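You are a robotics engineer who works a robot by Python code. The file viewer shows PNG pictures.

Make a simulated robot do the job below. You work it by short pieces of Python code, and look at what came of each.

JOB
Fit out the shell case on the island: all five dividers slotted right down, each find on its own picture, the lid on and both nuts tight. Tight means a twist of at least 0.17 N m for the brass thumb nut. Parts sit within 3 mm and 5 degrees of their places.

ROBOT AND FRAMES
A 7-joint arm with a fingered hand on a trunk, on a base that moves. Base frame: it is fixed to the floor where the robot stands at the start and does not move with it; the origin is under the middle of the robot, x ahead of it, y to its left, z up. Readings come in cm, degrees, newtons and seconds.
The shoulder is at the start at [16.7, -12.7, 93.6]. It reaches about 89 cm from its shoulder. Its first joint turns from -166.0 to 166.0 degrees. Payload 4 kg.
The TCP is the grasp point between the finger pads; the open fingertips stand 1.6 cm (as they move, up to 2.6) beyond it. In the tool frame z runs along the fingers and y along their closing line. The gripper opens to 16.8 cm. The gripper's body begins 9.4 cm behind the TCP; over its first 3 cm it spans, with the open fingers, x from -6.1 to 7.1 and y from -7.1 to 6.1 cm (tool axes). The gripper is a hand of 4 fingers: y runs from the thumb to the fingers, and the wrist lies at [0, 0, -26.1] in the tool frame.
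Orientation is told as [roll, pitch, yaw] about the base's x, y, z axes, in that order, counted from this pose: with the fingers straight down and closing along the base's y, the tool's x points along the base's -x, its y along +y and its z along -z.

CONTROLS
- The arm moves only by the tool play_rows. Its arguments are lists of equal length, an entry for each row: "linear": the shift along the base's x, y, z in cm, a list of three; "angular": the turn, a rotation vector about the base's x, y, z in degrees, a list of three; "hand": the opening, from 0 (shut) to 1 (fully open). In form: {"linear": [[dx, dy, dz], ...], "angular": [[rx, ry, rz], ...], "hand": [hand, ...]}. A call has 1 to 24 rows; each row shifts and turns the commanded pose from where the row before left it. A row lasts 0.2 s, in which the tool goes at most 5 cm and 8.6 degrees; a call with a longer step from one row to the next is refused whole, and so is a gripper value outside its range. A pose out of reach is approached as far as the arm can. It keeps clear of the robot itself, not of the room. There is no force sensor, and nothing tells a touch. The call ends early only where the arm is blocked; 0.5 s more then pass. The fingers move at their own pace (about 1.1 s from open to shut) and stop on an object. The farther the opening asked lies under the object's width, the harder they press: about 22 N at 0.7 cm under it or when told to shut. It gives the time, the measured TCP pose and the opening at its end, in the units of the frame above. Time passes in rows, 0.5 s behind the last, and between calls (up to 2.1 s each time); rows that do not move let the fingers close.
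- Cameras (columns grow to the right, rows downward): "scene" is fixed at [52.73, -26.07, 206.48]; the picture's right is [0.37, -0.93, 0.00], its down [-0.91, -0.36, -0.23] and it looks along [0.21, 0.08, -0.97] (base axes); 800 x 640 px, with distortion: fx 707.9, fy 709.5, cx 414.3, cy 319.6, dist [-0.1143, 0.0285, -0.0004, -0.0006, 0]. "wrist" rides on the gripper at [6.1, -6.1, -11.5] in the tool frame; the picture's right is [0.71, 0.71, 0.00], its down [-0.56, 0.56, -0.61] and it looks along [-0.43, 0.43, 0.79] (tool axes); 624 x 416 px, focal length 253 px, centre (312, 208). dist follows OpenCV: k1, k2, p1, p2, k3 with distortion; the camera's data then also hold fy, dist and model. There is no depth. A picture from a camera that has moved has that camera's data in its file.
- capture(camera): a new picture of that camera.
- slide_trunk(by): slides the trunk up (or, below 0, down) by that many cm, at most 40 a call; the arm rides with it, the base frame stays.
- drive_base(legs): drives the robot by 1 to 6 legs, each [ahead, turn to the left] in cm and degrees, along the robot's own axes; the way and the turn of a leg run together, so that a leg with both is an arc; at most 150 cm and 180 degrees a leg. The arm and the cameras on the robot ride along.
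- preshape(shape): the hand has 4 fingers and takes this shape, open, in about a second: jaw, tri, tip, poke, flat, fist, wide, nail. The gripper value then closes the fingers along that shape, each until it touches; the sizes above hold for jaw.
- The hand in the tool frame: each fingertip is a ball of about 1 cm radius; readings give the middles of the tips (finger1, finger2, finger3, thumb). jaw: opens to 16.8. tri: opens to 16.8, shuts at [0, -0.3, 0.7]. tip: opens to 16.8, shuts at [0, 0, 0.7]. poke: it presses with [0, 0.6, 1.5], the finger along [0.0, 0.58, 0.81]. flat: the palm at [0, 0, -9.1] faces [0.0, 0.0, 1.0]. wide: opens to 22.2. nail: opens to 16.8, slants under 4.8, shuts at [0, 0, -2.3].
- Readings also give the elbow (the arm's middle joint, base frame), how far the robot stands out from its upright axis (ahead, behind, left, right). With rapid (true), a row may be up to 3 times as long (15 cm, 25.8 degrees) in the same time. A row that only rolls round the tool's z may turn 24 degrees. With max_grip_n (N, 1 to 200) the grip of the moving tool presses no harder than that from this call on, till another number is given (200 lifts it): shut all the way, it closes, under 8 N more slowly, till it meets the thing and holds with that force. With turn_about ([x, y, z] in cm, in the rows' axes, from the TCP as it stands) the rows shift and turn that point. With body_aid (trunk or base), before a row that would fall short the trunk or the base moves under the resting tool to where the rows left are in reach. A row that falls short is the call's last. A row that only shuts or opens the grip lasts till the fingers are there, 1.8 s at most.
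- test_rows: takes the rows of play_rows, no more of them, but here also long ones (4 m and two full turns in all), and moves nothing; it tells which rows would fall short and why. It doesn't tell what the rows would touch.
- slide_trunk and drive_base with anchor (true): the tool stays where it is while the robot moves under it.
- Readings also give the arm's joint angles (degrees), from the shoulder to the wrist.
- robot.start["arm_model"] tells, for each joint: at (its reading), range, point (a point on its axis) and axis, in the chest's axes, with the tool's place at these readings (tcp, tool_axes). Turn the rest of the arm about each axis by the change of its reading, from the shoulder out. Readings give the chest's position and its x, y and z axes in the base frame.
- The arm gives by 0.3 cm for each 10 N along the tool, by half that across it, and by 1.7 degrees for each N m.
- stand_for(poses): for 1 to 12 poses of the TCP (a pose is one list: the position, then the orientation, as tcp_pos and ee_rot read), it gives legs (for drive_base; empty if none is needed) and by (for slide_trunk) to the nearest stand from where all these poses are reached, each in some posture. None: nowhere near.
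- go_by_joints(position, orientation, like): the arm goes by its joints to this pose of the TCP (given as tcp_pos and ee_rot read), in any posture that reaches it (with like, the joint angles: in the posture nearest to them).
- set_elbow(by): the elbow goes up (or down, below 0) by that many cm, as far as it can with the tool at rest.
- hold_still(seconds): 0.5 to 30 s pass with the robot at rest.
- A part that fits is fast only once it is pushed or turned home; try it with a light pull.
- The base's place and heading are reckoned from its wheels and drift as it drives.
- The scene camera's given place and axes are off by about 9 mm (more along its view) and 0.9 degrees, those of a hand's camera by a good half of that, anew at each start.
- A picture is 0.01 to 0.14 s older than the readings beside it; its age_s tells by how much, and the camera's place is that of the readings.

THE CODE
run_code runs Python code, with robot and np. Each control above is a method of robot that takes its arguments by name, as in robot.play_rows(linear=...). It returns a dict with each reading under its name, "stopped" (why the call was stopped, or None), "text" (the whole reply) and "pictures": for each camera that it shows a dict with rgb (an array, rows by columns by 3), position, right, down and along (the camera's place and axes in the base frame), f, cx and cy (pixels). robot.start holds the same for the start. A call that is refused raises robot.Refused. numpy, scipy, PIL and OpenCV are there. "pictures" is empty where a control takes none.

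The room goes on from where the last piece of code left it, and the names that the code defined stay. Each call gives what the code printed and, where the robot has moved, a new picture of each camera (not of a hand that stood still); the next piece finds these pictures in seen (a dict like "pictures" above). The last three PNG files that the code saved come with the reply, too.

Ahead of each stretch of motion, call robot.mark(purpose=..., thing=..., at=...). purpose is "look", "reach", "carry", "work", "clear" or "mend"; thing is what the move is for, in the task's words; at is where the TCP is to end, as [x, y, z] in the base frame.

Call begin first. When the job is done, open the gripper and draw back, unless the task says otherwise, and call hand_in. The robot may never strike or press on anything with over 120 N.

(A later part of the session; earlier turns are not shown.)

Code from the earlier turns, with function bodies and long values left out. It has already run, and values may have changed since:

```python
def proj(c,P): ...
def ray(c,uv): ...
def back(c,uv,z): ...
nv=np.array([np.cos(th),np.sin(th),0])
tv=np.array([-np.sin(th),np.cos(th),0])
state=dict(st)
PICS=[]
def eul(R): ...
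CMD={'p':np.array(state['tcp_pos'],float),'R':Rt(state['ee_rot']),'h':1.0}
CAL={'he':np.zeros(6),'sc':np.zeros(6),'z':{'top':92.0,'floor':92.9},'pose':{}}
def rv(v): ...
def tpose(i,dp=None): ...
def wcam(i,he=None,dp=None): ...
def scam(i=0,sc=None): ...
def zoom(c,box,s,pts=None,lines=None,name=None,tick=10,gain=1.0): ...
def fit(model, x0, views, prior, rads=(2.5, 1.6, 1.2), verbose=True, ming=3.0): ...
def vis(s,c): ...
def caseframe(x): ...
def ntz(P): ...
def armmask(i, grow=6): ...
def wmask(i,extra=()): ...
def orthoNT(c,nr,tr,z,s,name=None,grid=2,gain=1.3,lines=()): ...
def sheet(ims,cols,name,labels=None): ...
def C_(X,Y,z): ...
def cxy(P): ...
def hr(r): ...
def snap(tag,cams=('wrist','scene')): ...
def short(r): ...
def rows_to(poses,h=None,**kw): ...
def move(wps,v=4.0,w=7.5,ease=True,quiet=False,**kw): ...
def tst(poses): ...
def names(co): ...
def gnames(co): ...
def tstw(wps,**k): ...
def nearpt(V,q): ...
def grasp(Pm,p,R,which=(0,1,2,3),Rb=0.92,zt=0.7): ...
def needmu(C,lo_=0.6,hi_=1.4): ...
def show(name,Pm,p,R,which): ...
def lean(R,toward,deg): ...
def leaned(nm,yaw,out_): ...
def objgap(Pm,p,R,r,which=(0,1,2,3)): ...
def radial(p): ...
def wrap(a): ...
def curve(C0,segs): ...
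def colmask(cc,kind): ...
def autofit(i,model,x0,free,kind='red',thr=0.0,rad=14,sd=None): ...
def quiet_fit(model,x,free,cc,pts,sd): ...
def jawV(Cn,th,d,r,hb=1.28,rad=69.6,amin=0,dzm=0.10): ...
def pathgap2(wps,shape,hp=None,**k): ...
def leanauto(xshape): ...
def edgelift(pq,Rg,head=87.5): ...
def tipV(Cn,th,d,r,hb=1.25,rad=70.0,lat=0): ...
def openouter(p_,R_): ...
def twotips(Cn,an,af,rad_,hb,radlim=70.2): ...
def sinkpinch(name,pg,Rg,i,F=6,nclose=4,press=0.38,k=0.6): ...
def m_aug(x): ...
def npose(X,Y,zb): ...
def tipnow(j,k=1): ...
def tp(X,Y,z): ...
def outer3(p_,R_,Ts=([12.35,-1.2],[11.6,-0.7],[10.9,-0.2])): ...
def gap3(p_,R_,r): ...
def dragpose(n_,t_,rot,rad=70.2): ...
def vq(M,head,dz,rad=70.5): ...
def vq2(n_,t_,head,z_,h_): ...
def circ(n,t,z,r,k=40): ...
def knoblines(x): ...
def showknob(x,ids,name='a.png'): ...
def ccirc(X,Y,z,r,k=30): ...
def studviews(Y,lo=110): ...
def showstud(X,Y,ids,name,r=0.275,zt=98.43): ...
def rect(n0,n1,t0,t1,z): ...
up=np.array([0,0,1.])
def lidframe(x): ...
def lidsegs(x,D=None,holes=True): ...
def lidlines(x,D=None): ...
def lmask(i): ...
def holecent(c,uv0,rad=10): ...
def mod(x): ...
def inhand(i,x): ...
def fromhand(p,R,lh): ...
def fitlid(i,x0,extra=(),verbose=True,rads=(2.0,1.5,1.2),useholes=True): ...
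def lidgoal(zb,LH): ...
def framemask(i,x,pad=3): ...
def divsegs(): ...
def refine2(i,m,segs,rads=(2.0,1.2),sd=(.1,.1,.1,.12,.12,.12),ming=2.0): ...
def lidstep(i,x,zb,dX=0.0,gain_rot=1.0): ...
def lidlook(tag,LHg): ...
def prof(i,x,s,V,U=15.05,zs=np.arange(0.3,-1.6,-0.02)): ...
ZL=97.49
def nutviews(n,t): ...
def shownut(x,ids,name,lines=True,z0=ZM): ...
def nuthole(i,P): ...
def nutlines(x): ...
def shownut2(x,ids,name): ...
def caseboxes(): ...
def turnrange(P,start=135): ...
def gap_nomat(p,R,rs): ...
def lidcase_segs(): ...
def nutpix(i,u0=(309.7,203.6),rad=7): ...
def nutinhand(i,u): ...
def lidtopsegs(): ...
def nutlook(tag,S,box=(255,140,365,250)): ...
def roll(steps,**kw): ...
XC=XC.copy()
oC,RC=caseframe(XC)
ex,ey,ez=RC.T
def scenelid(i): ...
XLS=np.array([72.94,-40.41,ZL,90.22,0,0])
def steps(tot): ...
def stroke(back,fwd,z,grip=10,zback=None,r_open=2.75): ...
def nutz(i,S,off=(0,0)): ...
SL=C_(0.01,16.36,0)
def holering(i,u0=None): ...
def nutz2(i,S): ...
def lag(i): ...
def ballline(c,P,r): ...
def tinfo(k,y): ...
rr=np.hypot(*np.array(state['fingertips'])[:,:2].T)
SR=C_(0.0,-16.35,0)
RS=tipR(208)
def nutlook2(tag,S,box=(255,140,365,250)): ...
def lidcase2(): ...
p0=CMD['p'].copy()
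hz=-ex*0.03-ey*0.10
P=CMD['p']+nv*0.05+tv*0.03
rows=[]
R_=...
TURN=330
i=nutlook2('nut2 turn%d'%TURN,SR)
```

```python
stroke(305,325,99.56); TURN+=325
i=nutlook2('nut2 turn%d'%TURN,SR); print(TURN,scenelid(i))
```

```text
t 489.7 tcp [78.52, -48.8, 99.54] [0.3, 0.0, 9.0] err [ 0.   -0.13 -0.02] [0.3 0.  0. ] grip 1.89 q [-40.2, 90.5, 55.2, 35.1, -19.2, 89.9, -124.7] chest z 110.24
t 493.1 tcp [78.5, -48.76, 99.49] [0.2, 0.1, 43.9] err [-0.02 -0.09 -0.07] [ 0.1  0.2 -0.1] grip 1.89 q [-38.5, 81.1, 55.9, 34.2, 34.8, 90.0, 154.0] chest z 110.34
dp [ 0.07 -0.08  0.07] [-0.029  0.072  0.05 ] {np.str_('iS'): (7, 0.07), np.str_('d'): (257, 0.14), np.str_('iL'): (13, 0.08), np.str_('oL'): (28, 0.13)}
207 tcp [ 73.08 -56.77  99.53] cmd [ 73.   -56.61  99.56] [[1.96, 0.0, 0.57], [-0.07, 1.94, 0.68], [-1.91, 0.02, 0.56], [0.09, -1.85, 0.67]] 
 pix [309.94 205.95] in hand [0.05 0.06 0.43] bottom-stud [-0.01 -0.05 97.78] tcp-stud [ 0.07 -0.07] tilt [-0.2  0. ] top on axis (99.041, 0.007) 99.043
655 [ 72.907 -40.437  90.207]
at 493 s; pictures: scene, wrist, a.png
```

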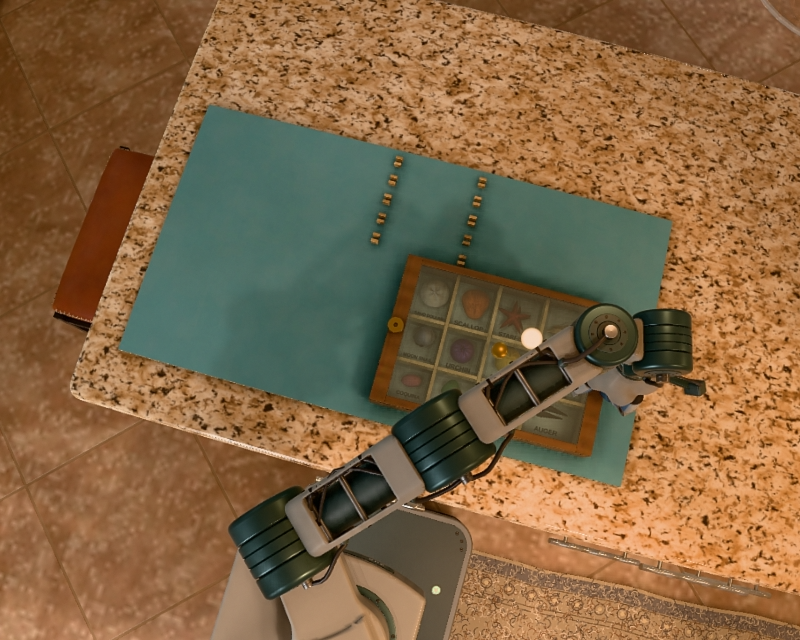

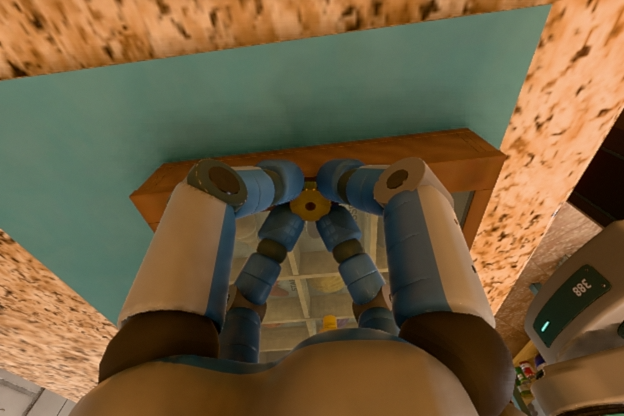

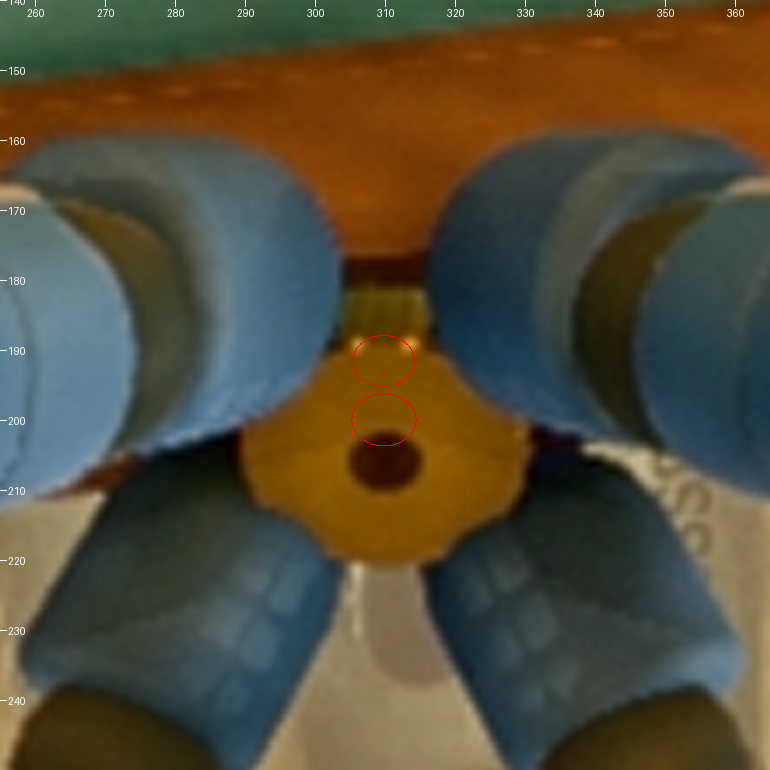

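```python
def canroll(back,fwd):
    R_=CMD['R']; P=CMD['p']; a=list(np.linspace(0,-back,9)[1:]); return tst([(P,rv(R_[:,2]*x)@R_) for x in a])
print(canroll(360,360))
stroke(360,360,99.54); TURN+=360
i=nutlook2('nut2 turn%d'%TURN,SR); print(TURN,scenelid(i)); tinfo(i,eul(CMD['R'])[2])
```

```text
every row is in reach
t 498.6 tcp [78.43, -48.73, 99.47] [0.1, 0.0, 44.0] err [-0.09 -0.06 -0.07] [0.1 0.1 0. ] grip 2.0 q [-38.6, 91.2, 57.1, 33.0, -37.7, 90.0, -143.5] chest z 110.93
t 502.3 tcp [78.55, -48.75, 99.44] [0.3, 0.0, 43.7] err [ 0.03 -0.08 -0.1 ] [ 0.2  0.2 -0.3] grip 2.07 q [-39.1, 81.7, 57.1, 33.1, 35.4, 90.0, 153.6] chest z 110.89
dp [-0.03 -0.13  0.18] [-0.283  0.213 -0.534] {np.str_('iS'): (10, 0.76), np.str_('d'): (261, 0.15), np.str_('iL'): (12, 0.22), np.str_('oL'): (22, 0.08)}
208 tcp [ 73.01 -56.82  99.61] cmd [ 73.   -56.61  99.54] [[1.96, -0.01, 0.57], [-0.05, 1.77, 0.6], [-1.85, 0.0, 0.61], [-0.03, -1.94, 0.72]] 
 pix [307.48 204.88] in hand [-0.01 -0.09  0.44] bottom-stud [ 0.05 -0.19 97.83] tcp-stud [ 0.   -0.11] tilt [-0.38 -0.11] top on axis (98.924, -0.083) 98.934
1015 [ 72.814 -40.48   91.162]
208 nut2 turn1015 lag refined -0.83 read -0.29 z 99.61 cmd 99.54 ball z 98.98 r 1.88 2.07 [[1.96, -0.01, 0.57], [-0.05, 1.77, 0.6], [-1.85, 0.0, 0.61], [-0.03, -1.94, 0.72]] xy [ 0.   -0.11]
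at 502 s; pictures: scene, wrist, a.png
```

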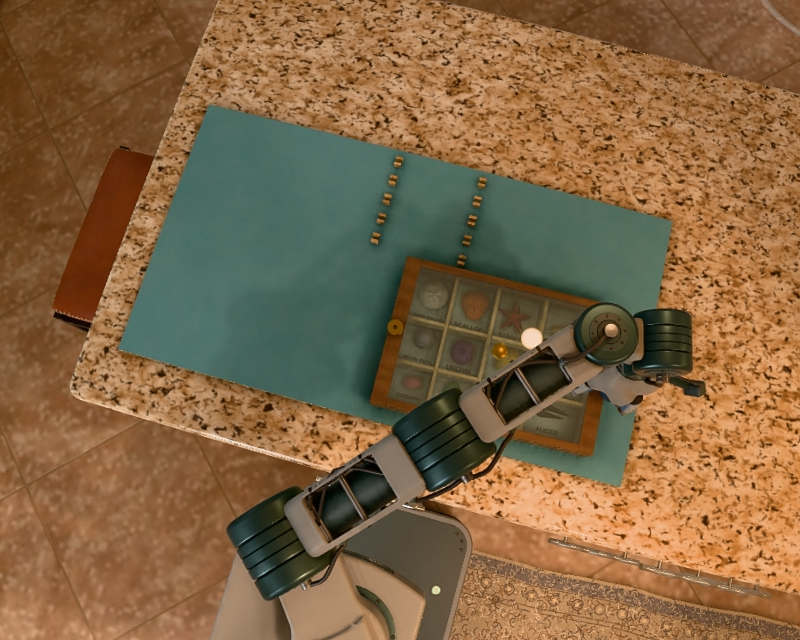

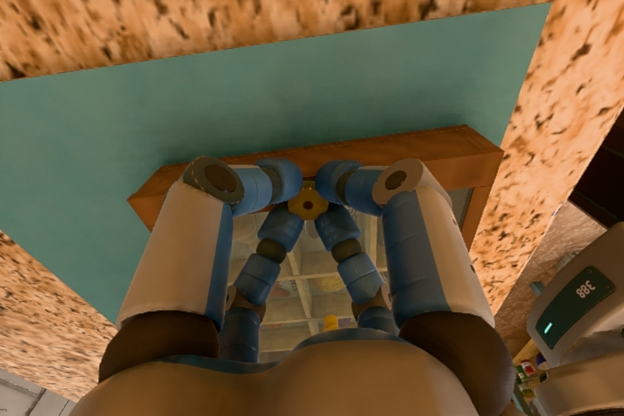

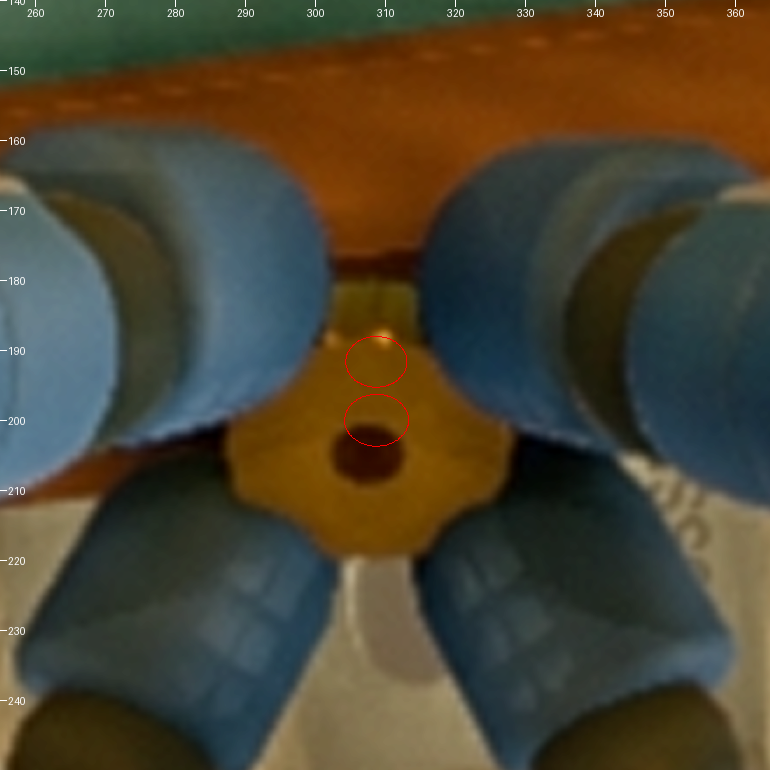

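```python
def scenelid(i,x0=None):
    x0=[XLS[0],XLS[1],XLS[3]] if x0 is None else x0
    def mod(y): return [s for s in lidsegs(np.r_[y[0],y[1],ZL,y[2],0,0],holes=False)]
    y,sd=fit(mod,x0,[(scam(i),armmask(i),vis,1)],[1,1,2],rads=(3.5,2.5,1.5,1.2),verbose=False); return y.round(3)
y7=scenelid(207); y8=scenelid(208); print(y7,y8)
x8=np.r_[y8[0],y8[1],ZL,y8[2],0,0]
A=orthoNT(scam(207),(58,88),(-61,-20),ZL,24,grid=100,gain=1.4,lines=lidlines(XLS)); B=orthoNT(scam(208),(58,88),(-61,-20),ZL,24,grid=100,gain=1.4,lines=lidlines(x8))
sheet([A,B],1,'a.png')
```

```text
[ 72.907 -40.437  90.207] [ 72.815 -40.48   91.158]
at 502 s; pictures: a.png
```

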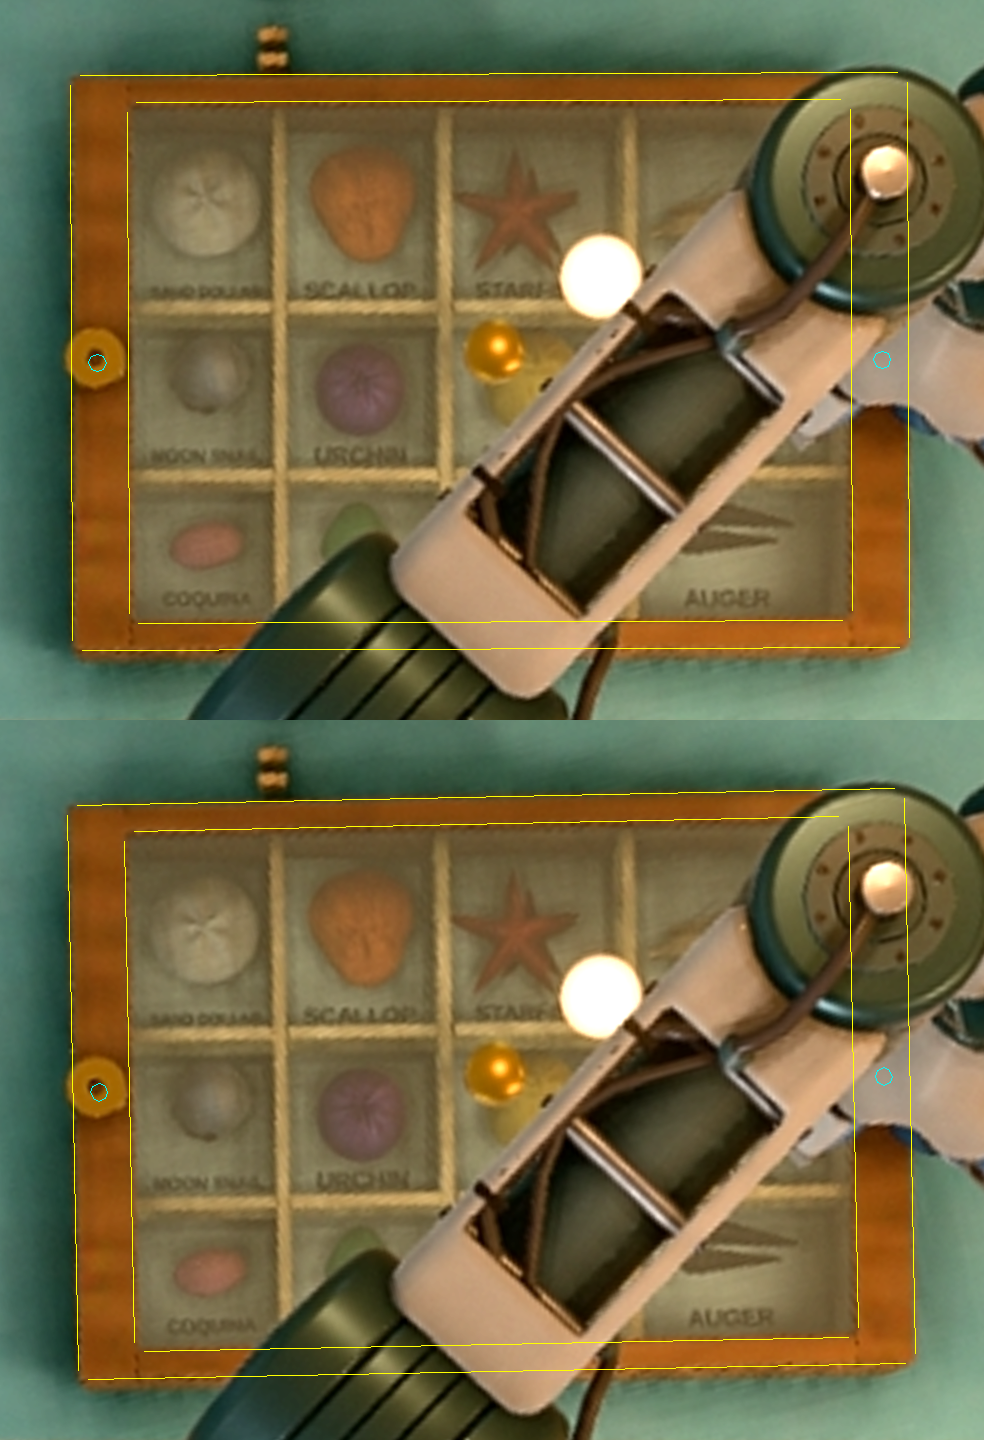

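```python
XC_old=XC.copy(); XLS_old=XLS.copy(); YREF=y7.copy()
def setcase(y):
    global XC,oC,RC,ex,ey,ez,XLS,SL,SR
    d=np.array(y)-YREF; XC=XC_old.copy(); XC[:3]+=d; XLS=XLS_old.copy(); XLS[[0,1,3]]+=d
    oC,RC=caseframe(XC); ex,ey,ez=RC.T; SL=C_(0.01,16.36,0); SR=C_(0,-16.35,0)
setcase(y8)
CAL['pose'][208]=refine2(208,wmask(208),lidcase2()+divsegs(),sd=(.2,.2,.2,.2,.2,.2))
print(ntz(SR),ntz(tpose(208)[0]),ntz(CMD['p']),nutz(208,SR),nutz2(208,SR)); tinfo(208,eul(CMD['R'])[2])
```

```text
dp [ 0.09 -0.09  0.13] [-0.277  0.134  0.072] {np.str_('d'): (260, 0.17), np.str_('iS'): (11, 0.27), np.str_('iL'): (13, 0.25), np.str_('oS'): (26, 0.16), np.str_('oL'): (23, 0.25)}
[ 73.19 -56.75   0.  ] [ 73.13 -56.78  99.56] [ 73.   -56.61  99.54] (98.975, -0.008) (array([307.48, 204.88]), np.float64(5.2), 98.985)
208 nut2 turn1015 lag refined -0.22 read -0.29 z 99.56 cmd 99.54 ball z 98.93 r 1.88 2.07 [[1.96, -0.01, 0.57], [-0.05, 1.77, 0.6], [-1.85, 0.0, 0.61], [-0.03, -1.94, 0.72]] xy [-0.07 -0.03]
at 502 s; pictures: none, as the robot has not moved
```

```python
def stroke(back,fwd,z,grip=10,zback=99.85,r_open=3.0,dxy=np.zeros(3),press=0):
    P=CMD['p'].copy(); R_=CMD['R']; ho=hr(r_open)
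    Pb=P+dxy; Pb[2]=zback; Pz=Pb.copy(); Pz[2]=z
    rows=[(P,R_,ho)]; R_=rv(R_[:,2]*-6)@R_; rows.append((Pb,R_,ho)); rest=back-12; n=int(np.ceil(rest/24))
    for s in [rest/n]*n: R_=rv(R_[:,2]*-s)@R_; rows.append((Pb,R_,ho))
    R_=rv(R_[:,2]*-6)@R_; rows.append((Pz,R_,hr(2.7))); rows.append((Pz,R_,0.0))
    if press: rows+=[(Pz-up*press/2,R_,0.0),(Pz-up*press,R_,0.0)]
    rows_to(rows,max_grip_n=grip); assert 1.7<state['grip_width']<2.6
    if fwd: roll(steps(fwd))
stroke(300,300,99.52,dxy=nv*0.12); TURN+=300
i=nutlook2('nut2 turn%d'%TURN,SR); print(TURN,scenelid(i)); tinfo(i,eul(CMD['R'])[2])
sheet([zoom(wcam(k),(284,176,336,226),9,gain=2.2) for k in (208,i,192)],3,'b.png',labels=[208,i,192])
```

```text
t 507.9 tcp [78.59, -48.73, 99.48] [0.1, -0.2, -16.0] err [-0.05 -0.08 -0.04] [ 0.  -0.2  0. ] grip 2.0 q [-39.7, 87.5, 51.3, 43.6, -2.1, 85.0, -114.4] chest z 110.93
t 511.2 tcp [78.62, -48.85, 99.42] [0.3, 0.0, 43.5] err [-0.02 -0.2  -0.1 ] [ 0.2  0.2 -0.5] grip 2.13 q [-39.0, 82.1, 56.4, 33.8, 31.3, 90.1, 157.5] chest z 110.65
dp [ 0.1  -0.08  0.16] [-0.182  0.171  0.131] {np.str_('iS'): (12, 0.12), np.str_('d'): (262, 0.19), np.str_('iL'): (12, 0.18), np.str_('oL'): (23, 0.16)}
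209 tcp [ 73.22 -56.87  99.58] cmd [ 73.12 -56.61  99.52] [[1.93, -0.08, 0.63], [-0.01, 1.95, 0.62], [-1.92, -0.04, 0.51], [0.02, -1.84, 0.57]] 
 pix [308.76 204.44] in hand [ 0.01 -0.    0.55] bottom-stud [ 0.01 -0.13 97.69] tcp-stud [ 0.02 -0.12] tilt [-0.34  0.01] top on axis (98.873, -0.034) 98.857
1315 [ 72.809 -40.478  91.137]
209 nut2 turn1315 lag refined -0.29 read -0.42 z 99.58 cmd 99.52 ball z 98.99 r 1.91 2.13 [[1.93, -0.08, 0.63], [-0.01, 1.95, 0.62], [-1.92, -0.04, 0.51], [0.02, -1.84, 0.57]] xy [ 0.02 -0.12]
at 511 s; pictures: scene, wrist, a.png, b.png
```

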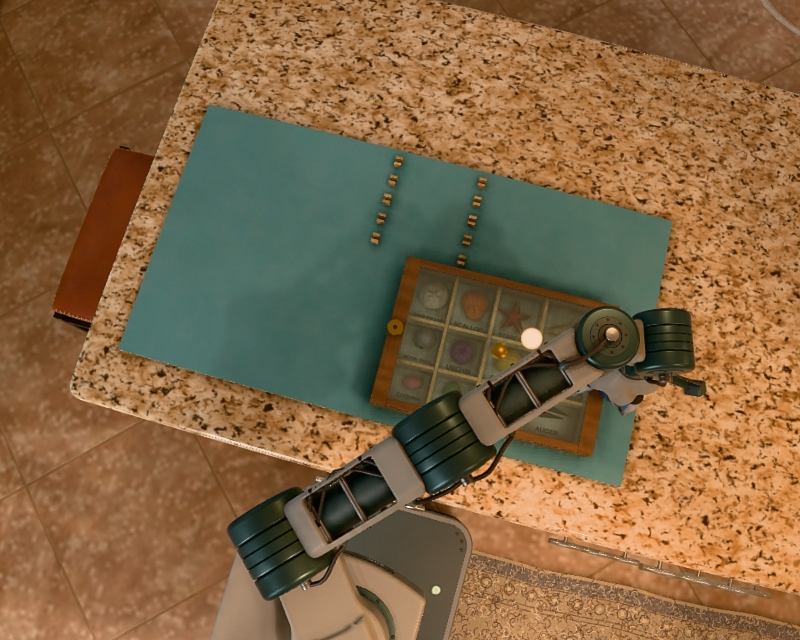

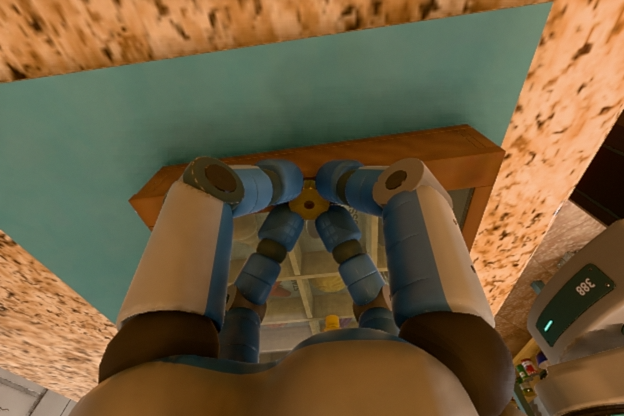

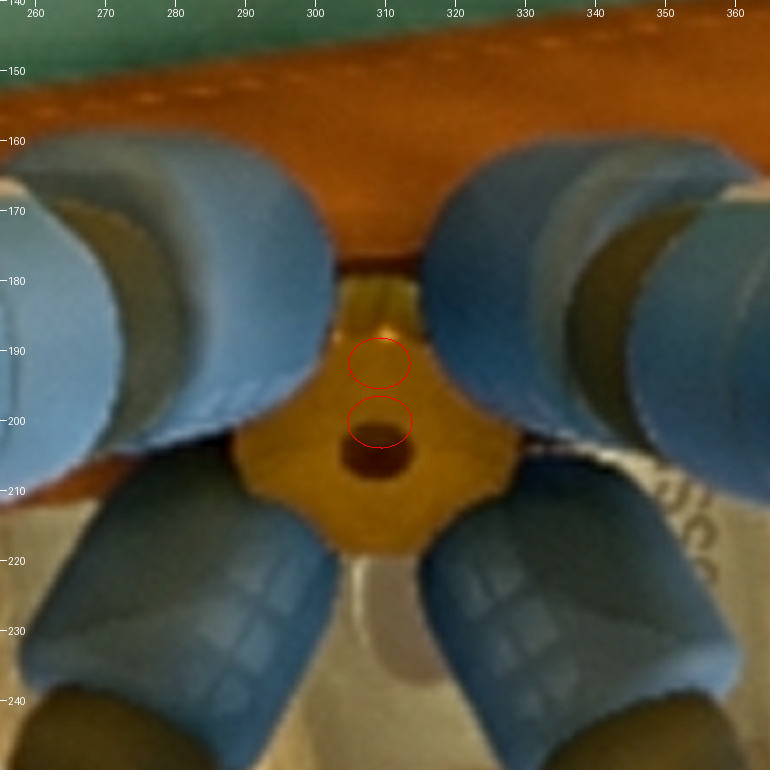

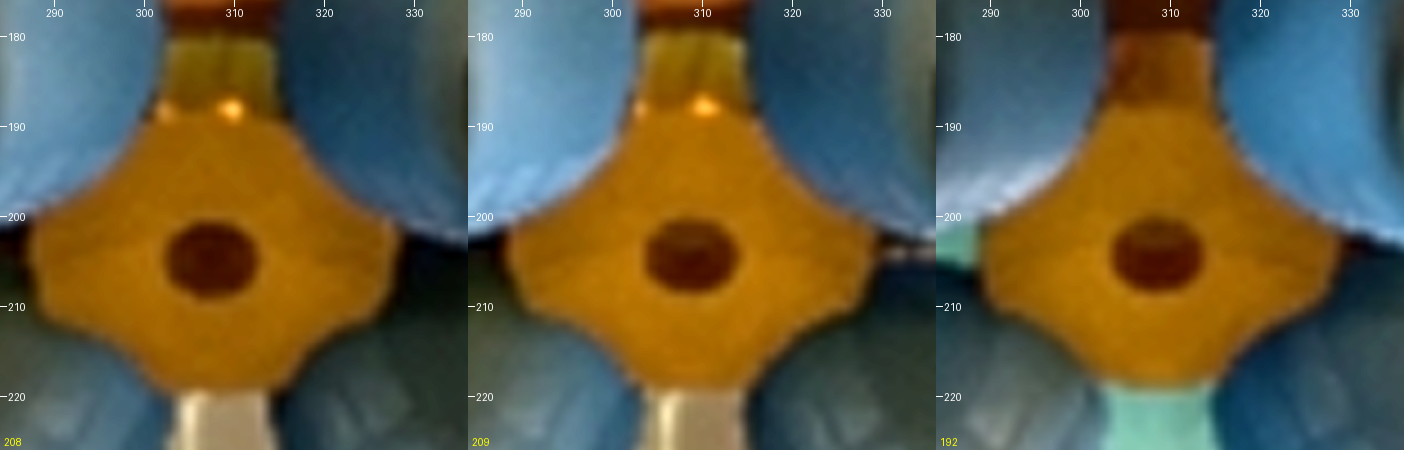

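```python
stroke(260,0,99.4,grip=200,dxy=tv*0.06,press=0.68)
snap('nut2 full grip'); i0=len(PICS)-1; CAL['pose'][i0]=refine2(i0,wmask(i0),lidtopsegs()+divsegs(),sd=(.2,.2,.2,.2,.2,.2)); tinfo(i0,eul(CMD['R'])[2])
roll(steps(190)); TURN+=190
snap('nut2 turn%d'%TURN); i=len(PICS)-1; y=scenelid(i); print(y)
CAL['pose'][i]=refine2(i,wmask(i),lidtopsegs()+divsegs(),sd=(.2,.2,.2,.2,.2,.2)); tinfo(i,eul(CMD['R'])[2])
sheet([zoom(wcam(k),(270,160,350,240),7,gain=2.0) for k in (i0,i)],2,'a.png')
```

```text
t 516.9 tcp [78.49, -48.63, 99.32] [0.4, -0.2, -55.8] err [-0.14 -0.04  0.6 ] [ 0.1 -0.4  0.2] grip 2.42 q [-39.7, 87.7, 51.3, 44.0, -3.5, 84.5, -73.3] chest z 110.83
dp [ 0.05 -0.02 -0.02] [ 0.091 -0.201 -0.04 ] {np.str_('d'): (736, 0.11), np.str_('iS'): (35, 0.45), np.str_('iL'): (31, 0.26), np.str_('oS'): (62, 0.07), np.str_('oL'): (29, 0.29)}
210 nut2 full grip lag refined 0.17 read 0.21 z 99.30 cmd 98.72 ball z 98.84 r 1.81 2.42 [[1.68, 0.03, 0.64], [0.0, 1.77, 0.4], [-1.97, -0.02, 0.34], [-0.04, -1.83, 0.46]] xy [-0.14  0.15]
t 519.1 tcp [78.55, -48.83, 98.98] [-0.1, 0.4, 114.3] err [-0.08 -0.24  0.26] [-0.3 -0.3  0.3] grip 2.56 q [-39.1, 86.2, 50.5, 44.6, 1.5, 84.4, 112.5] chest z 110.29
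[ 72.733 -40.367  90.769]
dp [ 0.24 -0.05  0.16] [-0.064  0.137  0.279] {np.str_('d'): (573, 0.09), np.str_('iS'): (86, 0.08), np.str_('iL'): (57, 0.1), np.str_('oS'): (31, 0.24), np.str_('oL'): (52, 0.12)}
211 nut2 turn1505 lag refined 0.53 read 0.25 z 99.21 cmd 98.72 ball z 98.90 r 1.50 2.56 [[1.4, -0.06, 0.4], [0.03, 1.42, 0.39], [-1.71, 0.02, 0.16], [-0.03, -1.46, 0.31]] xy [ 0.1 -0.1]
at 520 s; pictures: scene, wrist, a.png
```

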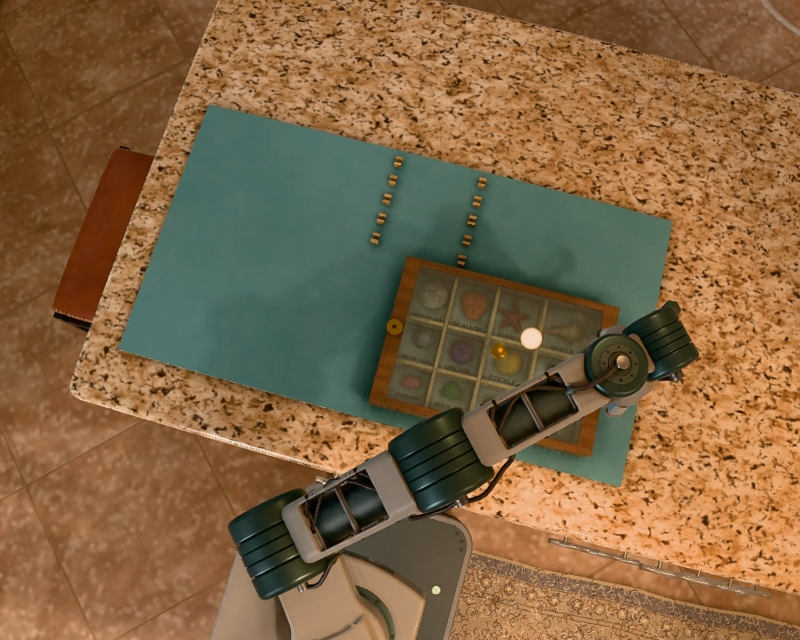

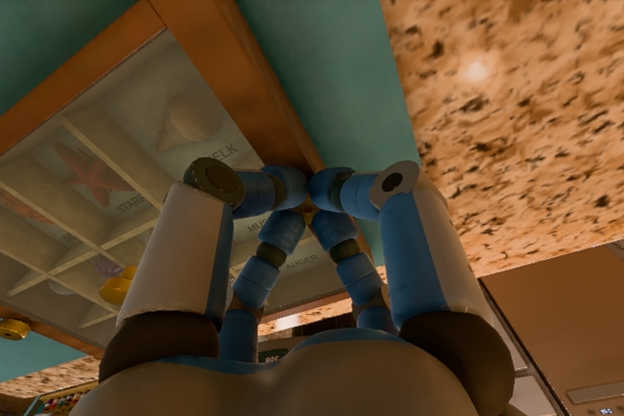

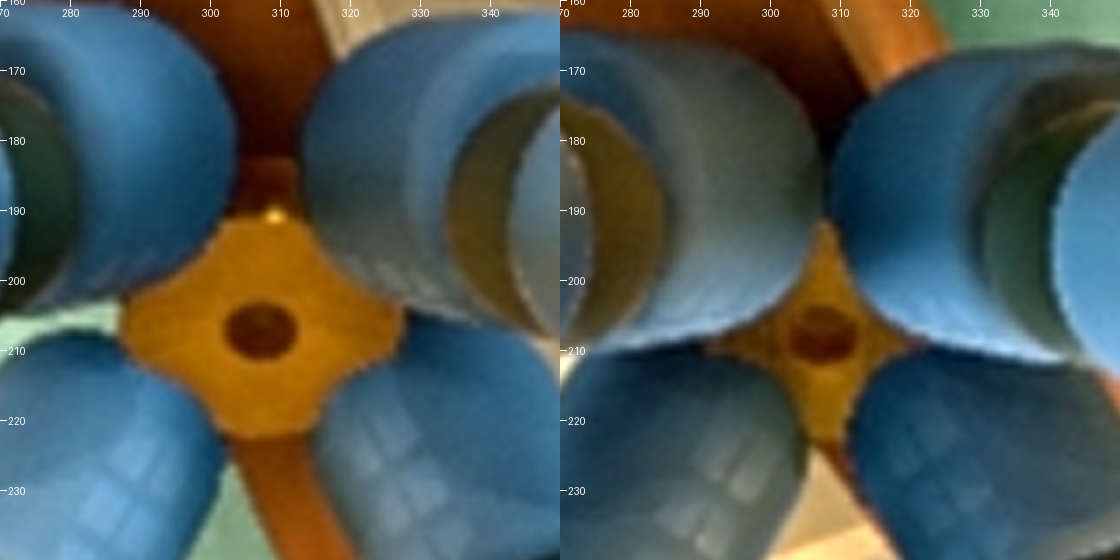

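```python
setcase(y); CAL['pose'][211]=refine2(211,wmask(211),lidtopsegs()+divsegs(),sd=(.2,.2,.2,.2,.2,.2)); tinfo(211,eul(CMD['R'])[2])
def tight(stepl):
    global TURN
    roll(stepl); TURN+=sum(stepl)
    snap('nut2 turn%d'%TURN); i=len(PICS)-1; y=scenelid(i); print(y); setcase(y)
    CAL['pose'][i]=refine2(i,wmask(i),lidtopsegs()+divsegs(),sd=(.2,.2,.2,.2,.2,.2)); tinfo(i,eul(CMD['R'])[2]); return i
i=tight([15,20])
sheet([zoom(wcam(k),(270,160,350,240),7,gain=2.0) for k in (211,i)],2,'a.png')
```

```text
dp [0.05 0.06 0.16] [-0.065  0.14  -0.101] {np.str_('d'): (571, 0.09), np.str_('iS'): (84, 0.09), np.str_('iL'): (54, 0.11), np.str_('oS'): (34, 0.26), np.str_('oL'): (52, 0.11)}
211 nut2 turn1505 lag refined 0.15 read 0.25 z 99.22 cmd 98.72 ball z 98.90 r 1.50 2.56 [[1.4, -0.06, 0.4], [0.03, 1.42, 0.39], [-1.71, 0.02, 0.16], [-0.03, -1.46, 0.31]] xy [ 0.1 -0.1]
t 521.0 tcp [78.28, -49.19, 99.3] [-0.2, 0.5, 78.6] err [-0.35 -0.6   0.58] [-0.5 -0.1 -0.4] grip 2.47 q [-39.9, 86.8, 52.0, 41.8, 4.7, 85.8, 144.9] chest z 110.36
[ 72.778 -40.148  90.842]
dp [ 0.09 -0.14  0.1 ] [-0.153 -0.005 -0.122] {np.str_('iS'): (26, 0.21), np.str_('d'): (209, 0.07), np.str_('iL'): (59, 0.65), np.str_('oL'): (91, 0.11)}
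212 nut2 turn1540 lag refined -0.50 read -0.38 z 99.36 cmd 98.72 ball z 99.10 r 1.38 2.47 [[0.48, 0.01, -0.17], [-0.07, 1.25, 0.36], [-2.38, 0.03, 0.57], [-0.05, -1.41, 0.28]] xy [-0.28 -0.83]
at 521 s; pictures: scene, wrist, a.png
```

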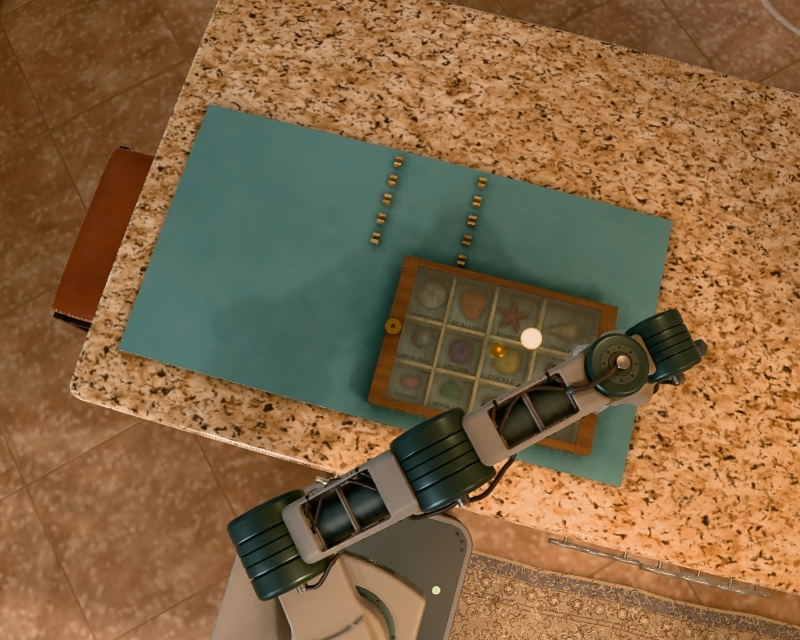

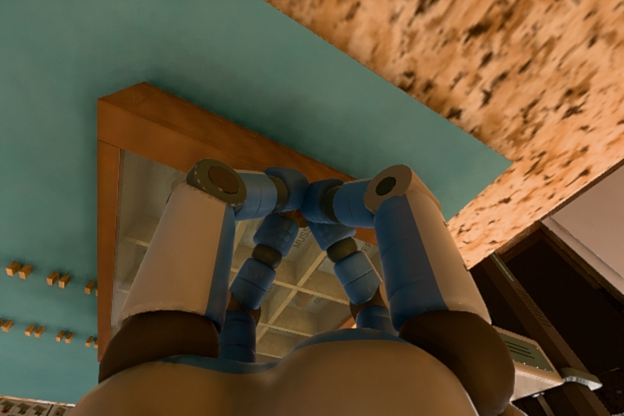

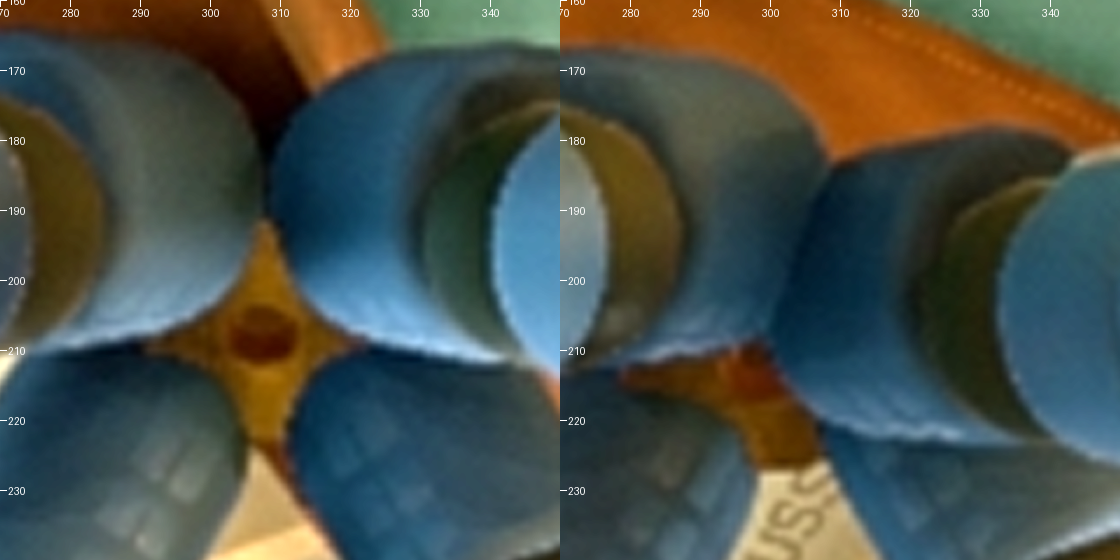

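```python
robot.mark(purpose='mend',thing='nut',at=(SR+up*99.9).round(2).tolist())
print(ntz(SR),ntz(CMD['p']))
P=CMD['p'].copy(); R_=CMD['R']; ho=hr(3.1)
Pb=SR+up*99.9-nv*0.04+tv*0.15
rows=[(P+up*0.55,R_,ho),(P+up*0.9,R_,ho)]; R_=rv(R_[:,2]*-7)@R_; rows.append((Pb,R_,ho))
for s in (20,24,24,15): R_=rv(R_[:,2]*-s)@R_; rows.append((Pb,R_,ho))
rows_to(rows,max_grip_n=14)
snap('nut2 free'); i=len(PICS)-1; y=scenelid(i); print(y); setcase(y)
CAL['pose'][i]=refine2(i,wmask(i),lidtopsegs()+divsegs(),sd=(.2,.2,.2,.2,.2,.2)); tinfo(i,eul(CMD['R'])[2])
def freenut(i,S):
    c=wcam(i); u,r_=holering(i,proj(c,S+up*98.83)[0]); v=ray(c,u); o=c['position']-S; s=-(o[:2]@v[:2])/(v[:2]@v[:2]); print(u.round(2),round(r_,2),(o+v*s).round(3)); return u
u=freenut(i,SR); u9=holering(199,(308.6,186.8))[0]; u5=holering(195)[0]; u2=holering(192)[0]
sheet([zoom(wcam(k),(uu[0]-24,uu[1]-27,uu[0]+24,uu[1]+21),10,gain=2.2,tick=1000) for k,uu in ((i,u),(195,u5),(192,u2))],3,'a.png',labels=[i,195,192])
```

```text
[ 73.07 -56.42   0.  ] [ 73.12 -56.55  98.72]
t 522.8 tcp [78.42, -48.37, 99.84] [0.2, 0.2, 169.4] err [-0.09 -0.05 -0.06] [-0.2 -0.2  0.4] grip 4.36 q [-36.8, 83.8, 46.4, 50.4, 0.6, 82.9, 58.3] chest z 110.4
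[ 72.768 -40.169  90.779]
dp [-0.03  0.02  0.  ] [-0.056  0.093 -0.196] {np.str_('d'): (628, 0.09), np.str_('iS'): (37, 0.72), np.str_('iL'): (25, 0.29), np.str_('oS'): (32, 0.21), np.str_('oL'): (20, 0.16)}
213 nut2 free lag refined 0.17 read 0.37 z 99.88 cmd 99.90 ball z 99.16 r 3.15 4.36 [[3.12, -0.05, 0.61], [-0.05, 3.27, 0.81], [-3.07, -0.04, 0.67], [0.0, -3.13, 0.78]] xy [-0.09  0.14]
[310.94 198.73] 5.2 [-0.013  0.018 98.745]
at 523 s; pictures: scene, wrist, a.png
```

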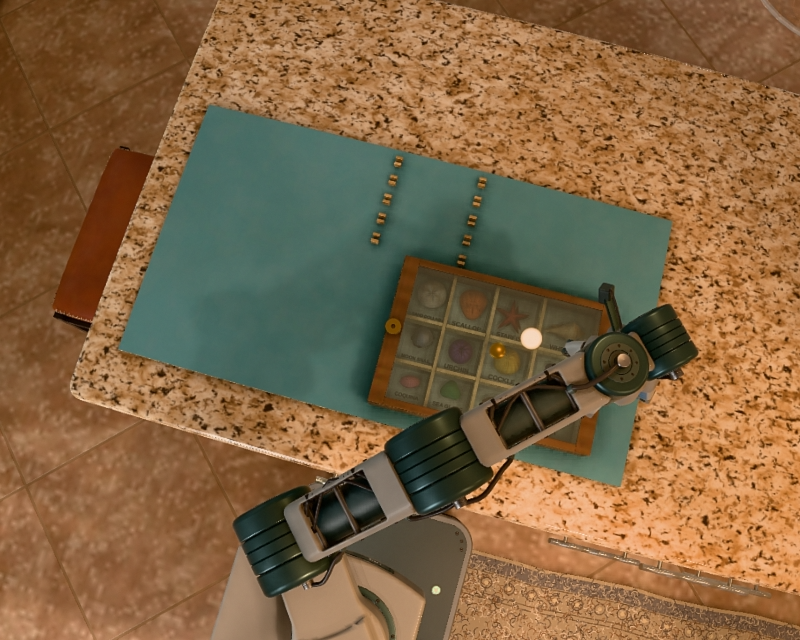

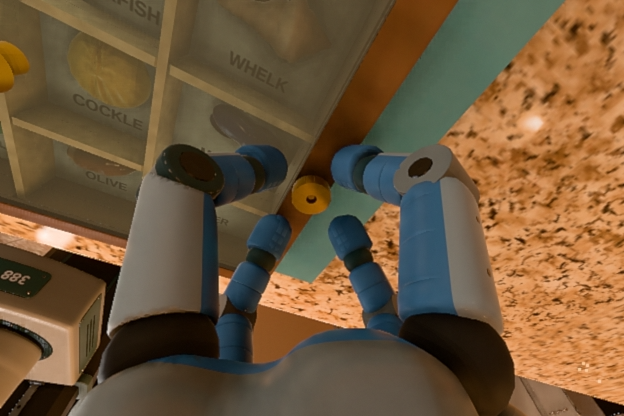

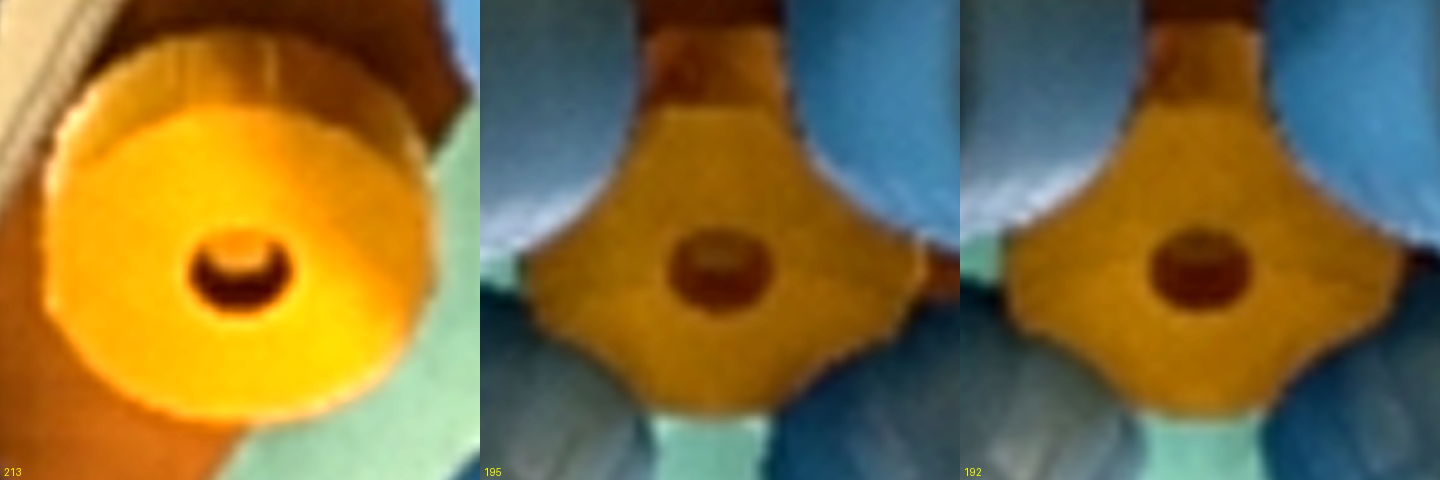

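```python
robot.mark(purpose='work',thing='nut',at=(SR+up*99.4).round(2).tolist())
P=CMD['p']+ex*0.07-ey*0.12; P[2]=99.42; R_=CMD['R']
rows_to([(P+up*0.15,R_,hr(2.7)),(P,R_,hr(2.6)),(P,R_,0.0),(P-up*0.2,R_,0.0),(P-up*0.35,R_,0.0)],max_grip_n=14)
snap('nut2 grip14'); i0=len(PICS)-1; CAL['pose'][i0]=refine2(i0,wmask(i0),lidtopsegs()+divsegs(),sd=(.2,.2,.2,.2,.2,.2)); tinfo(i0,eul(CMD['R'])[2])
rr=np.hypot(*np.array(state['fingertips'])[:,:2].T); assert rr.min()>1.6,rr
i=tight([10,22,22,16])
sheet([zoom(wcam(k),(270,160,350,240),7,gain=1.8) for k in (i0,i)],2,'a.png')
```

```text
t 525.1 tcp [78.11, -48.34, 99.37] [0.1, -0.1, 169.0] err [-0.48  0.1   0.3 ] [-0.1  0.1  0. ] grip 1.82 q [-37.1, 84.1, 46.7, 51.0, 1.5, 82.3, 57.8] chest z 110.34
dp [0.09 0.05 0.05] [ 0.159 -0.222 -0.355] {np.str_('d'): (256, 0.42), np.str_('iS'): (41, 0.38), np.str_('iL'): (27, 0.19), np.str_('oS'): (32, 0.15), np.str_('oL'): (18, 0.55)}
214 nut2 grip14 lag refined -0.39 read -0.03 z 99.40 cmd 99.07 ball z 98.96 r 1.45 1.82 [[2.4, -0.02, 0.47], [0.04, 1.22, 0.56], [-0.7, 0.03, 0.21], [-0.05, -1.49, 0.53]] xy [-0.36  0.17]
Traceback (most recent call last):
  File "code353", line 5, in <module>
    rr=np.hypot(*np.array(state['fingertips'])[:,:2].T); assert rr.min()>1.6,rr
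                                                                ^^^^^^^^^^^^
AssertionError: [2.40008333 1.22065556 0.70064256 1.49083869]
at 526 s; pictures: scene, wrist
```

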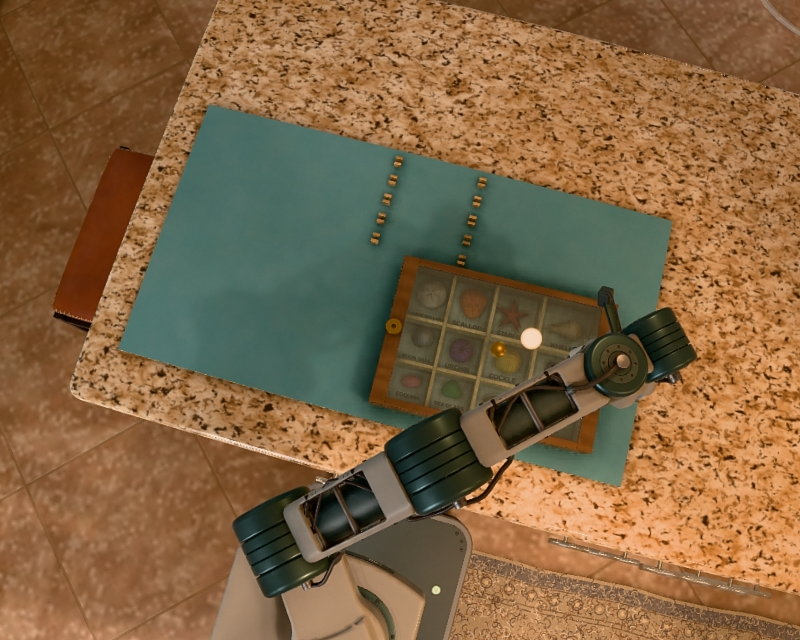

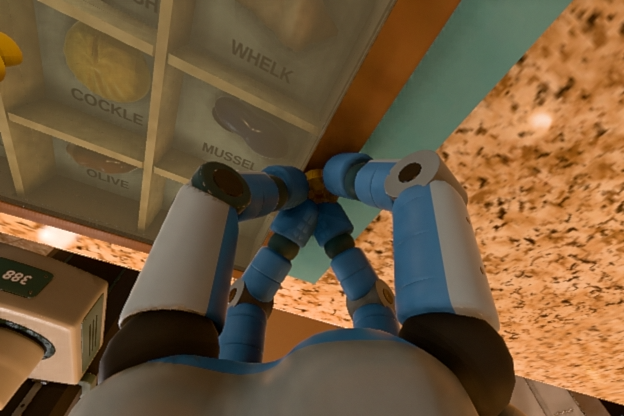

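```python
y=scenelid(214); print(y); setcase(y); print(ntz(SR),ntz(CMD['p']))
robot.mark(purpose='mend',thing='nut',at=(SR+up*99.55).round(2).tolist())
P=CMD['p'].copy(); R_=CMD['R']; ho=hr(2.9)
Pb=SR+up*99.62+nv*0.03+tv*0.04
rows_to([(P+up*0.45,R_,ho),(np.r_[P[:2],99.62],R_,ho),(Pb,R_,ho)],max_grip_n=10)
snap('nut2 free2'); i=len(PICS)-1; y=scenelid(i); print(y); setcase(y)
CAL['pose'][i]=refine2(i,wmask(i),lidtopsegs()+divsegs(),sd=(.2,.2,.2,.2,.2,.2)); tinfo(i,eul(CMD['R'])[2]); u=freenut(i,SR)
p_,R1=tpose(i); NP=back(wcam(i),u,98.79); print('nut-tcp',cxy(NP)-cxy(p_))
zoom(wcam(i),(255,140,365,250),7,gain=1.5,name='a.png');
```

```text
[ 72.984 -40.22   91.452]
[ 73.45 -56.48   0.  ] [ 73.1  -56.39  99.07]
t 526.8 tcp [78.47, -48.46, 99.92] [0.1, -0.2, 169.0] err [-0.51 -0.01  0.3 ] [-0.1  0.2  0. ] grip 4.24 q [-35.9, 82.5, 46.4, 50.3, 2.0, 83.3, 57.7] chest z 110.31
[ 72.98  -40.214  91.417]
dp [0.09 0.09 0.05] [-0.14   0.093 -0.202] {np.str_('d'): (621, 0.08), np.str_('iS'): (35, 0.82), np.str_('iL'): (26, 0.06), np.str_('oS'): (35, 0.14), np.str_('oL'): (20, 0.46)}
215 nut2 free2 lag refined -0.23 read -0.03 z 99.91 cmd 99.62 ball z 99.30 r 2.98 4.24 [[3.18, -0.02, 0.73], [-0.07, 3.25, 0.55], [-2.62, -0.07, 0.51], [0.0, -2.85, 0.63]] xy [-0.37  0.17]
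[313.61 195.16] 5.14 [-0.009  0.013 98.728]
nut-tcp [ 0.4  -0.14 -1.12]
at 527 s; pictures: scene, wrist, a.png
```

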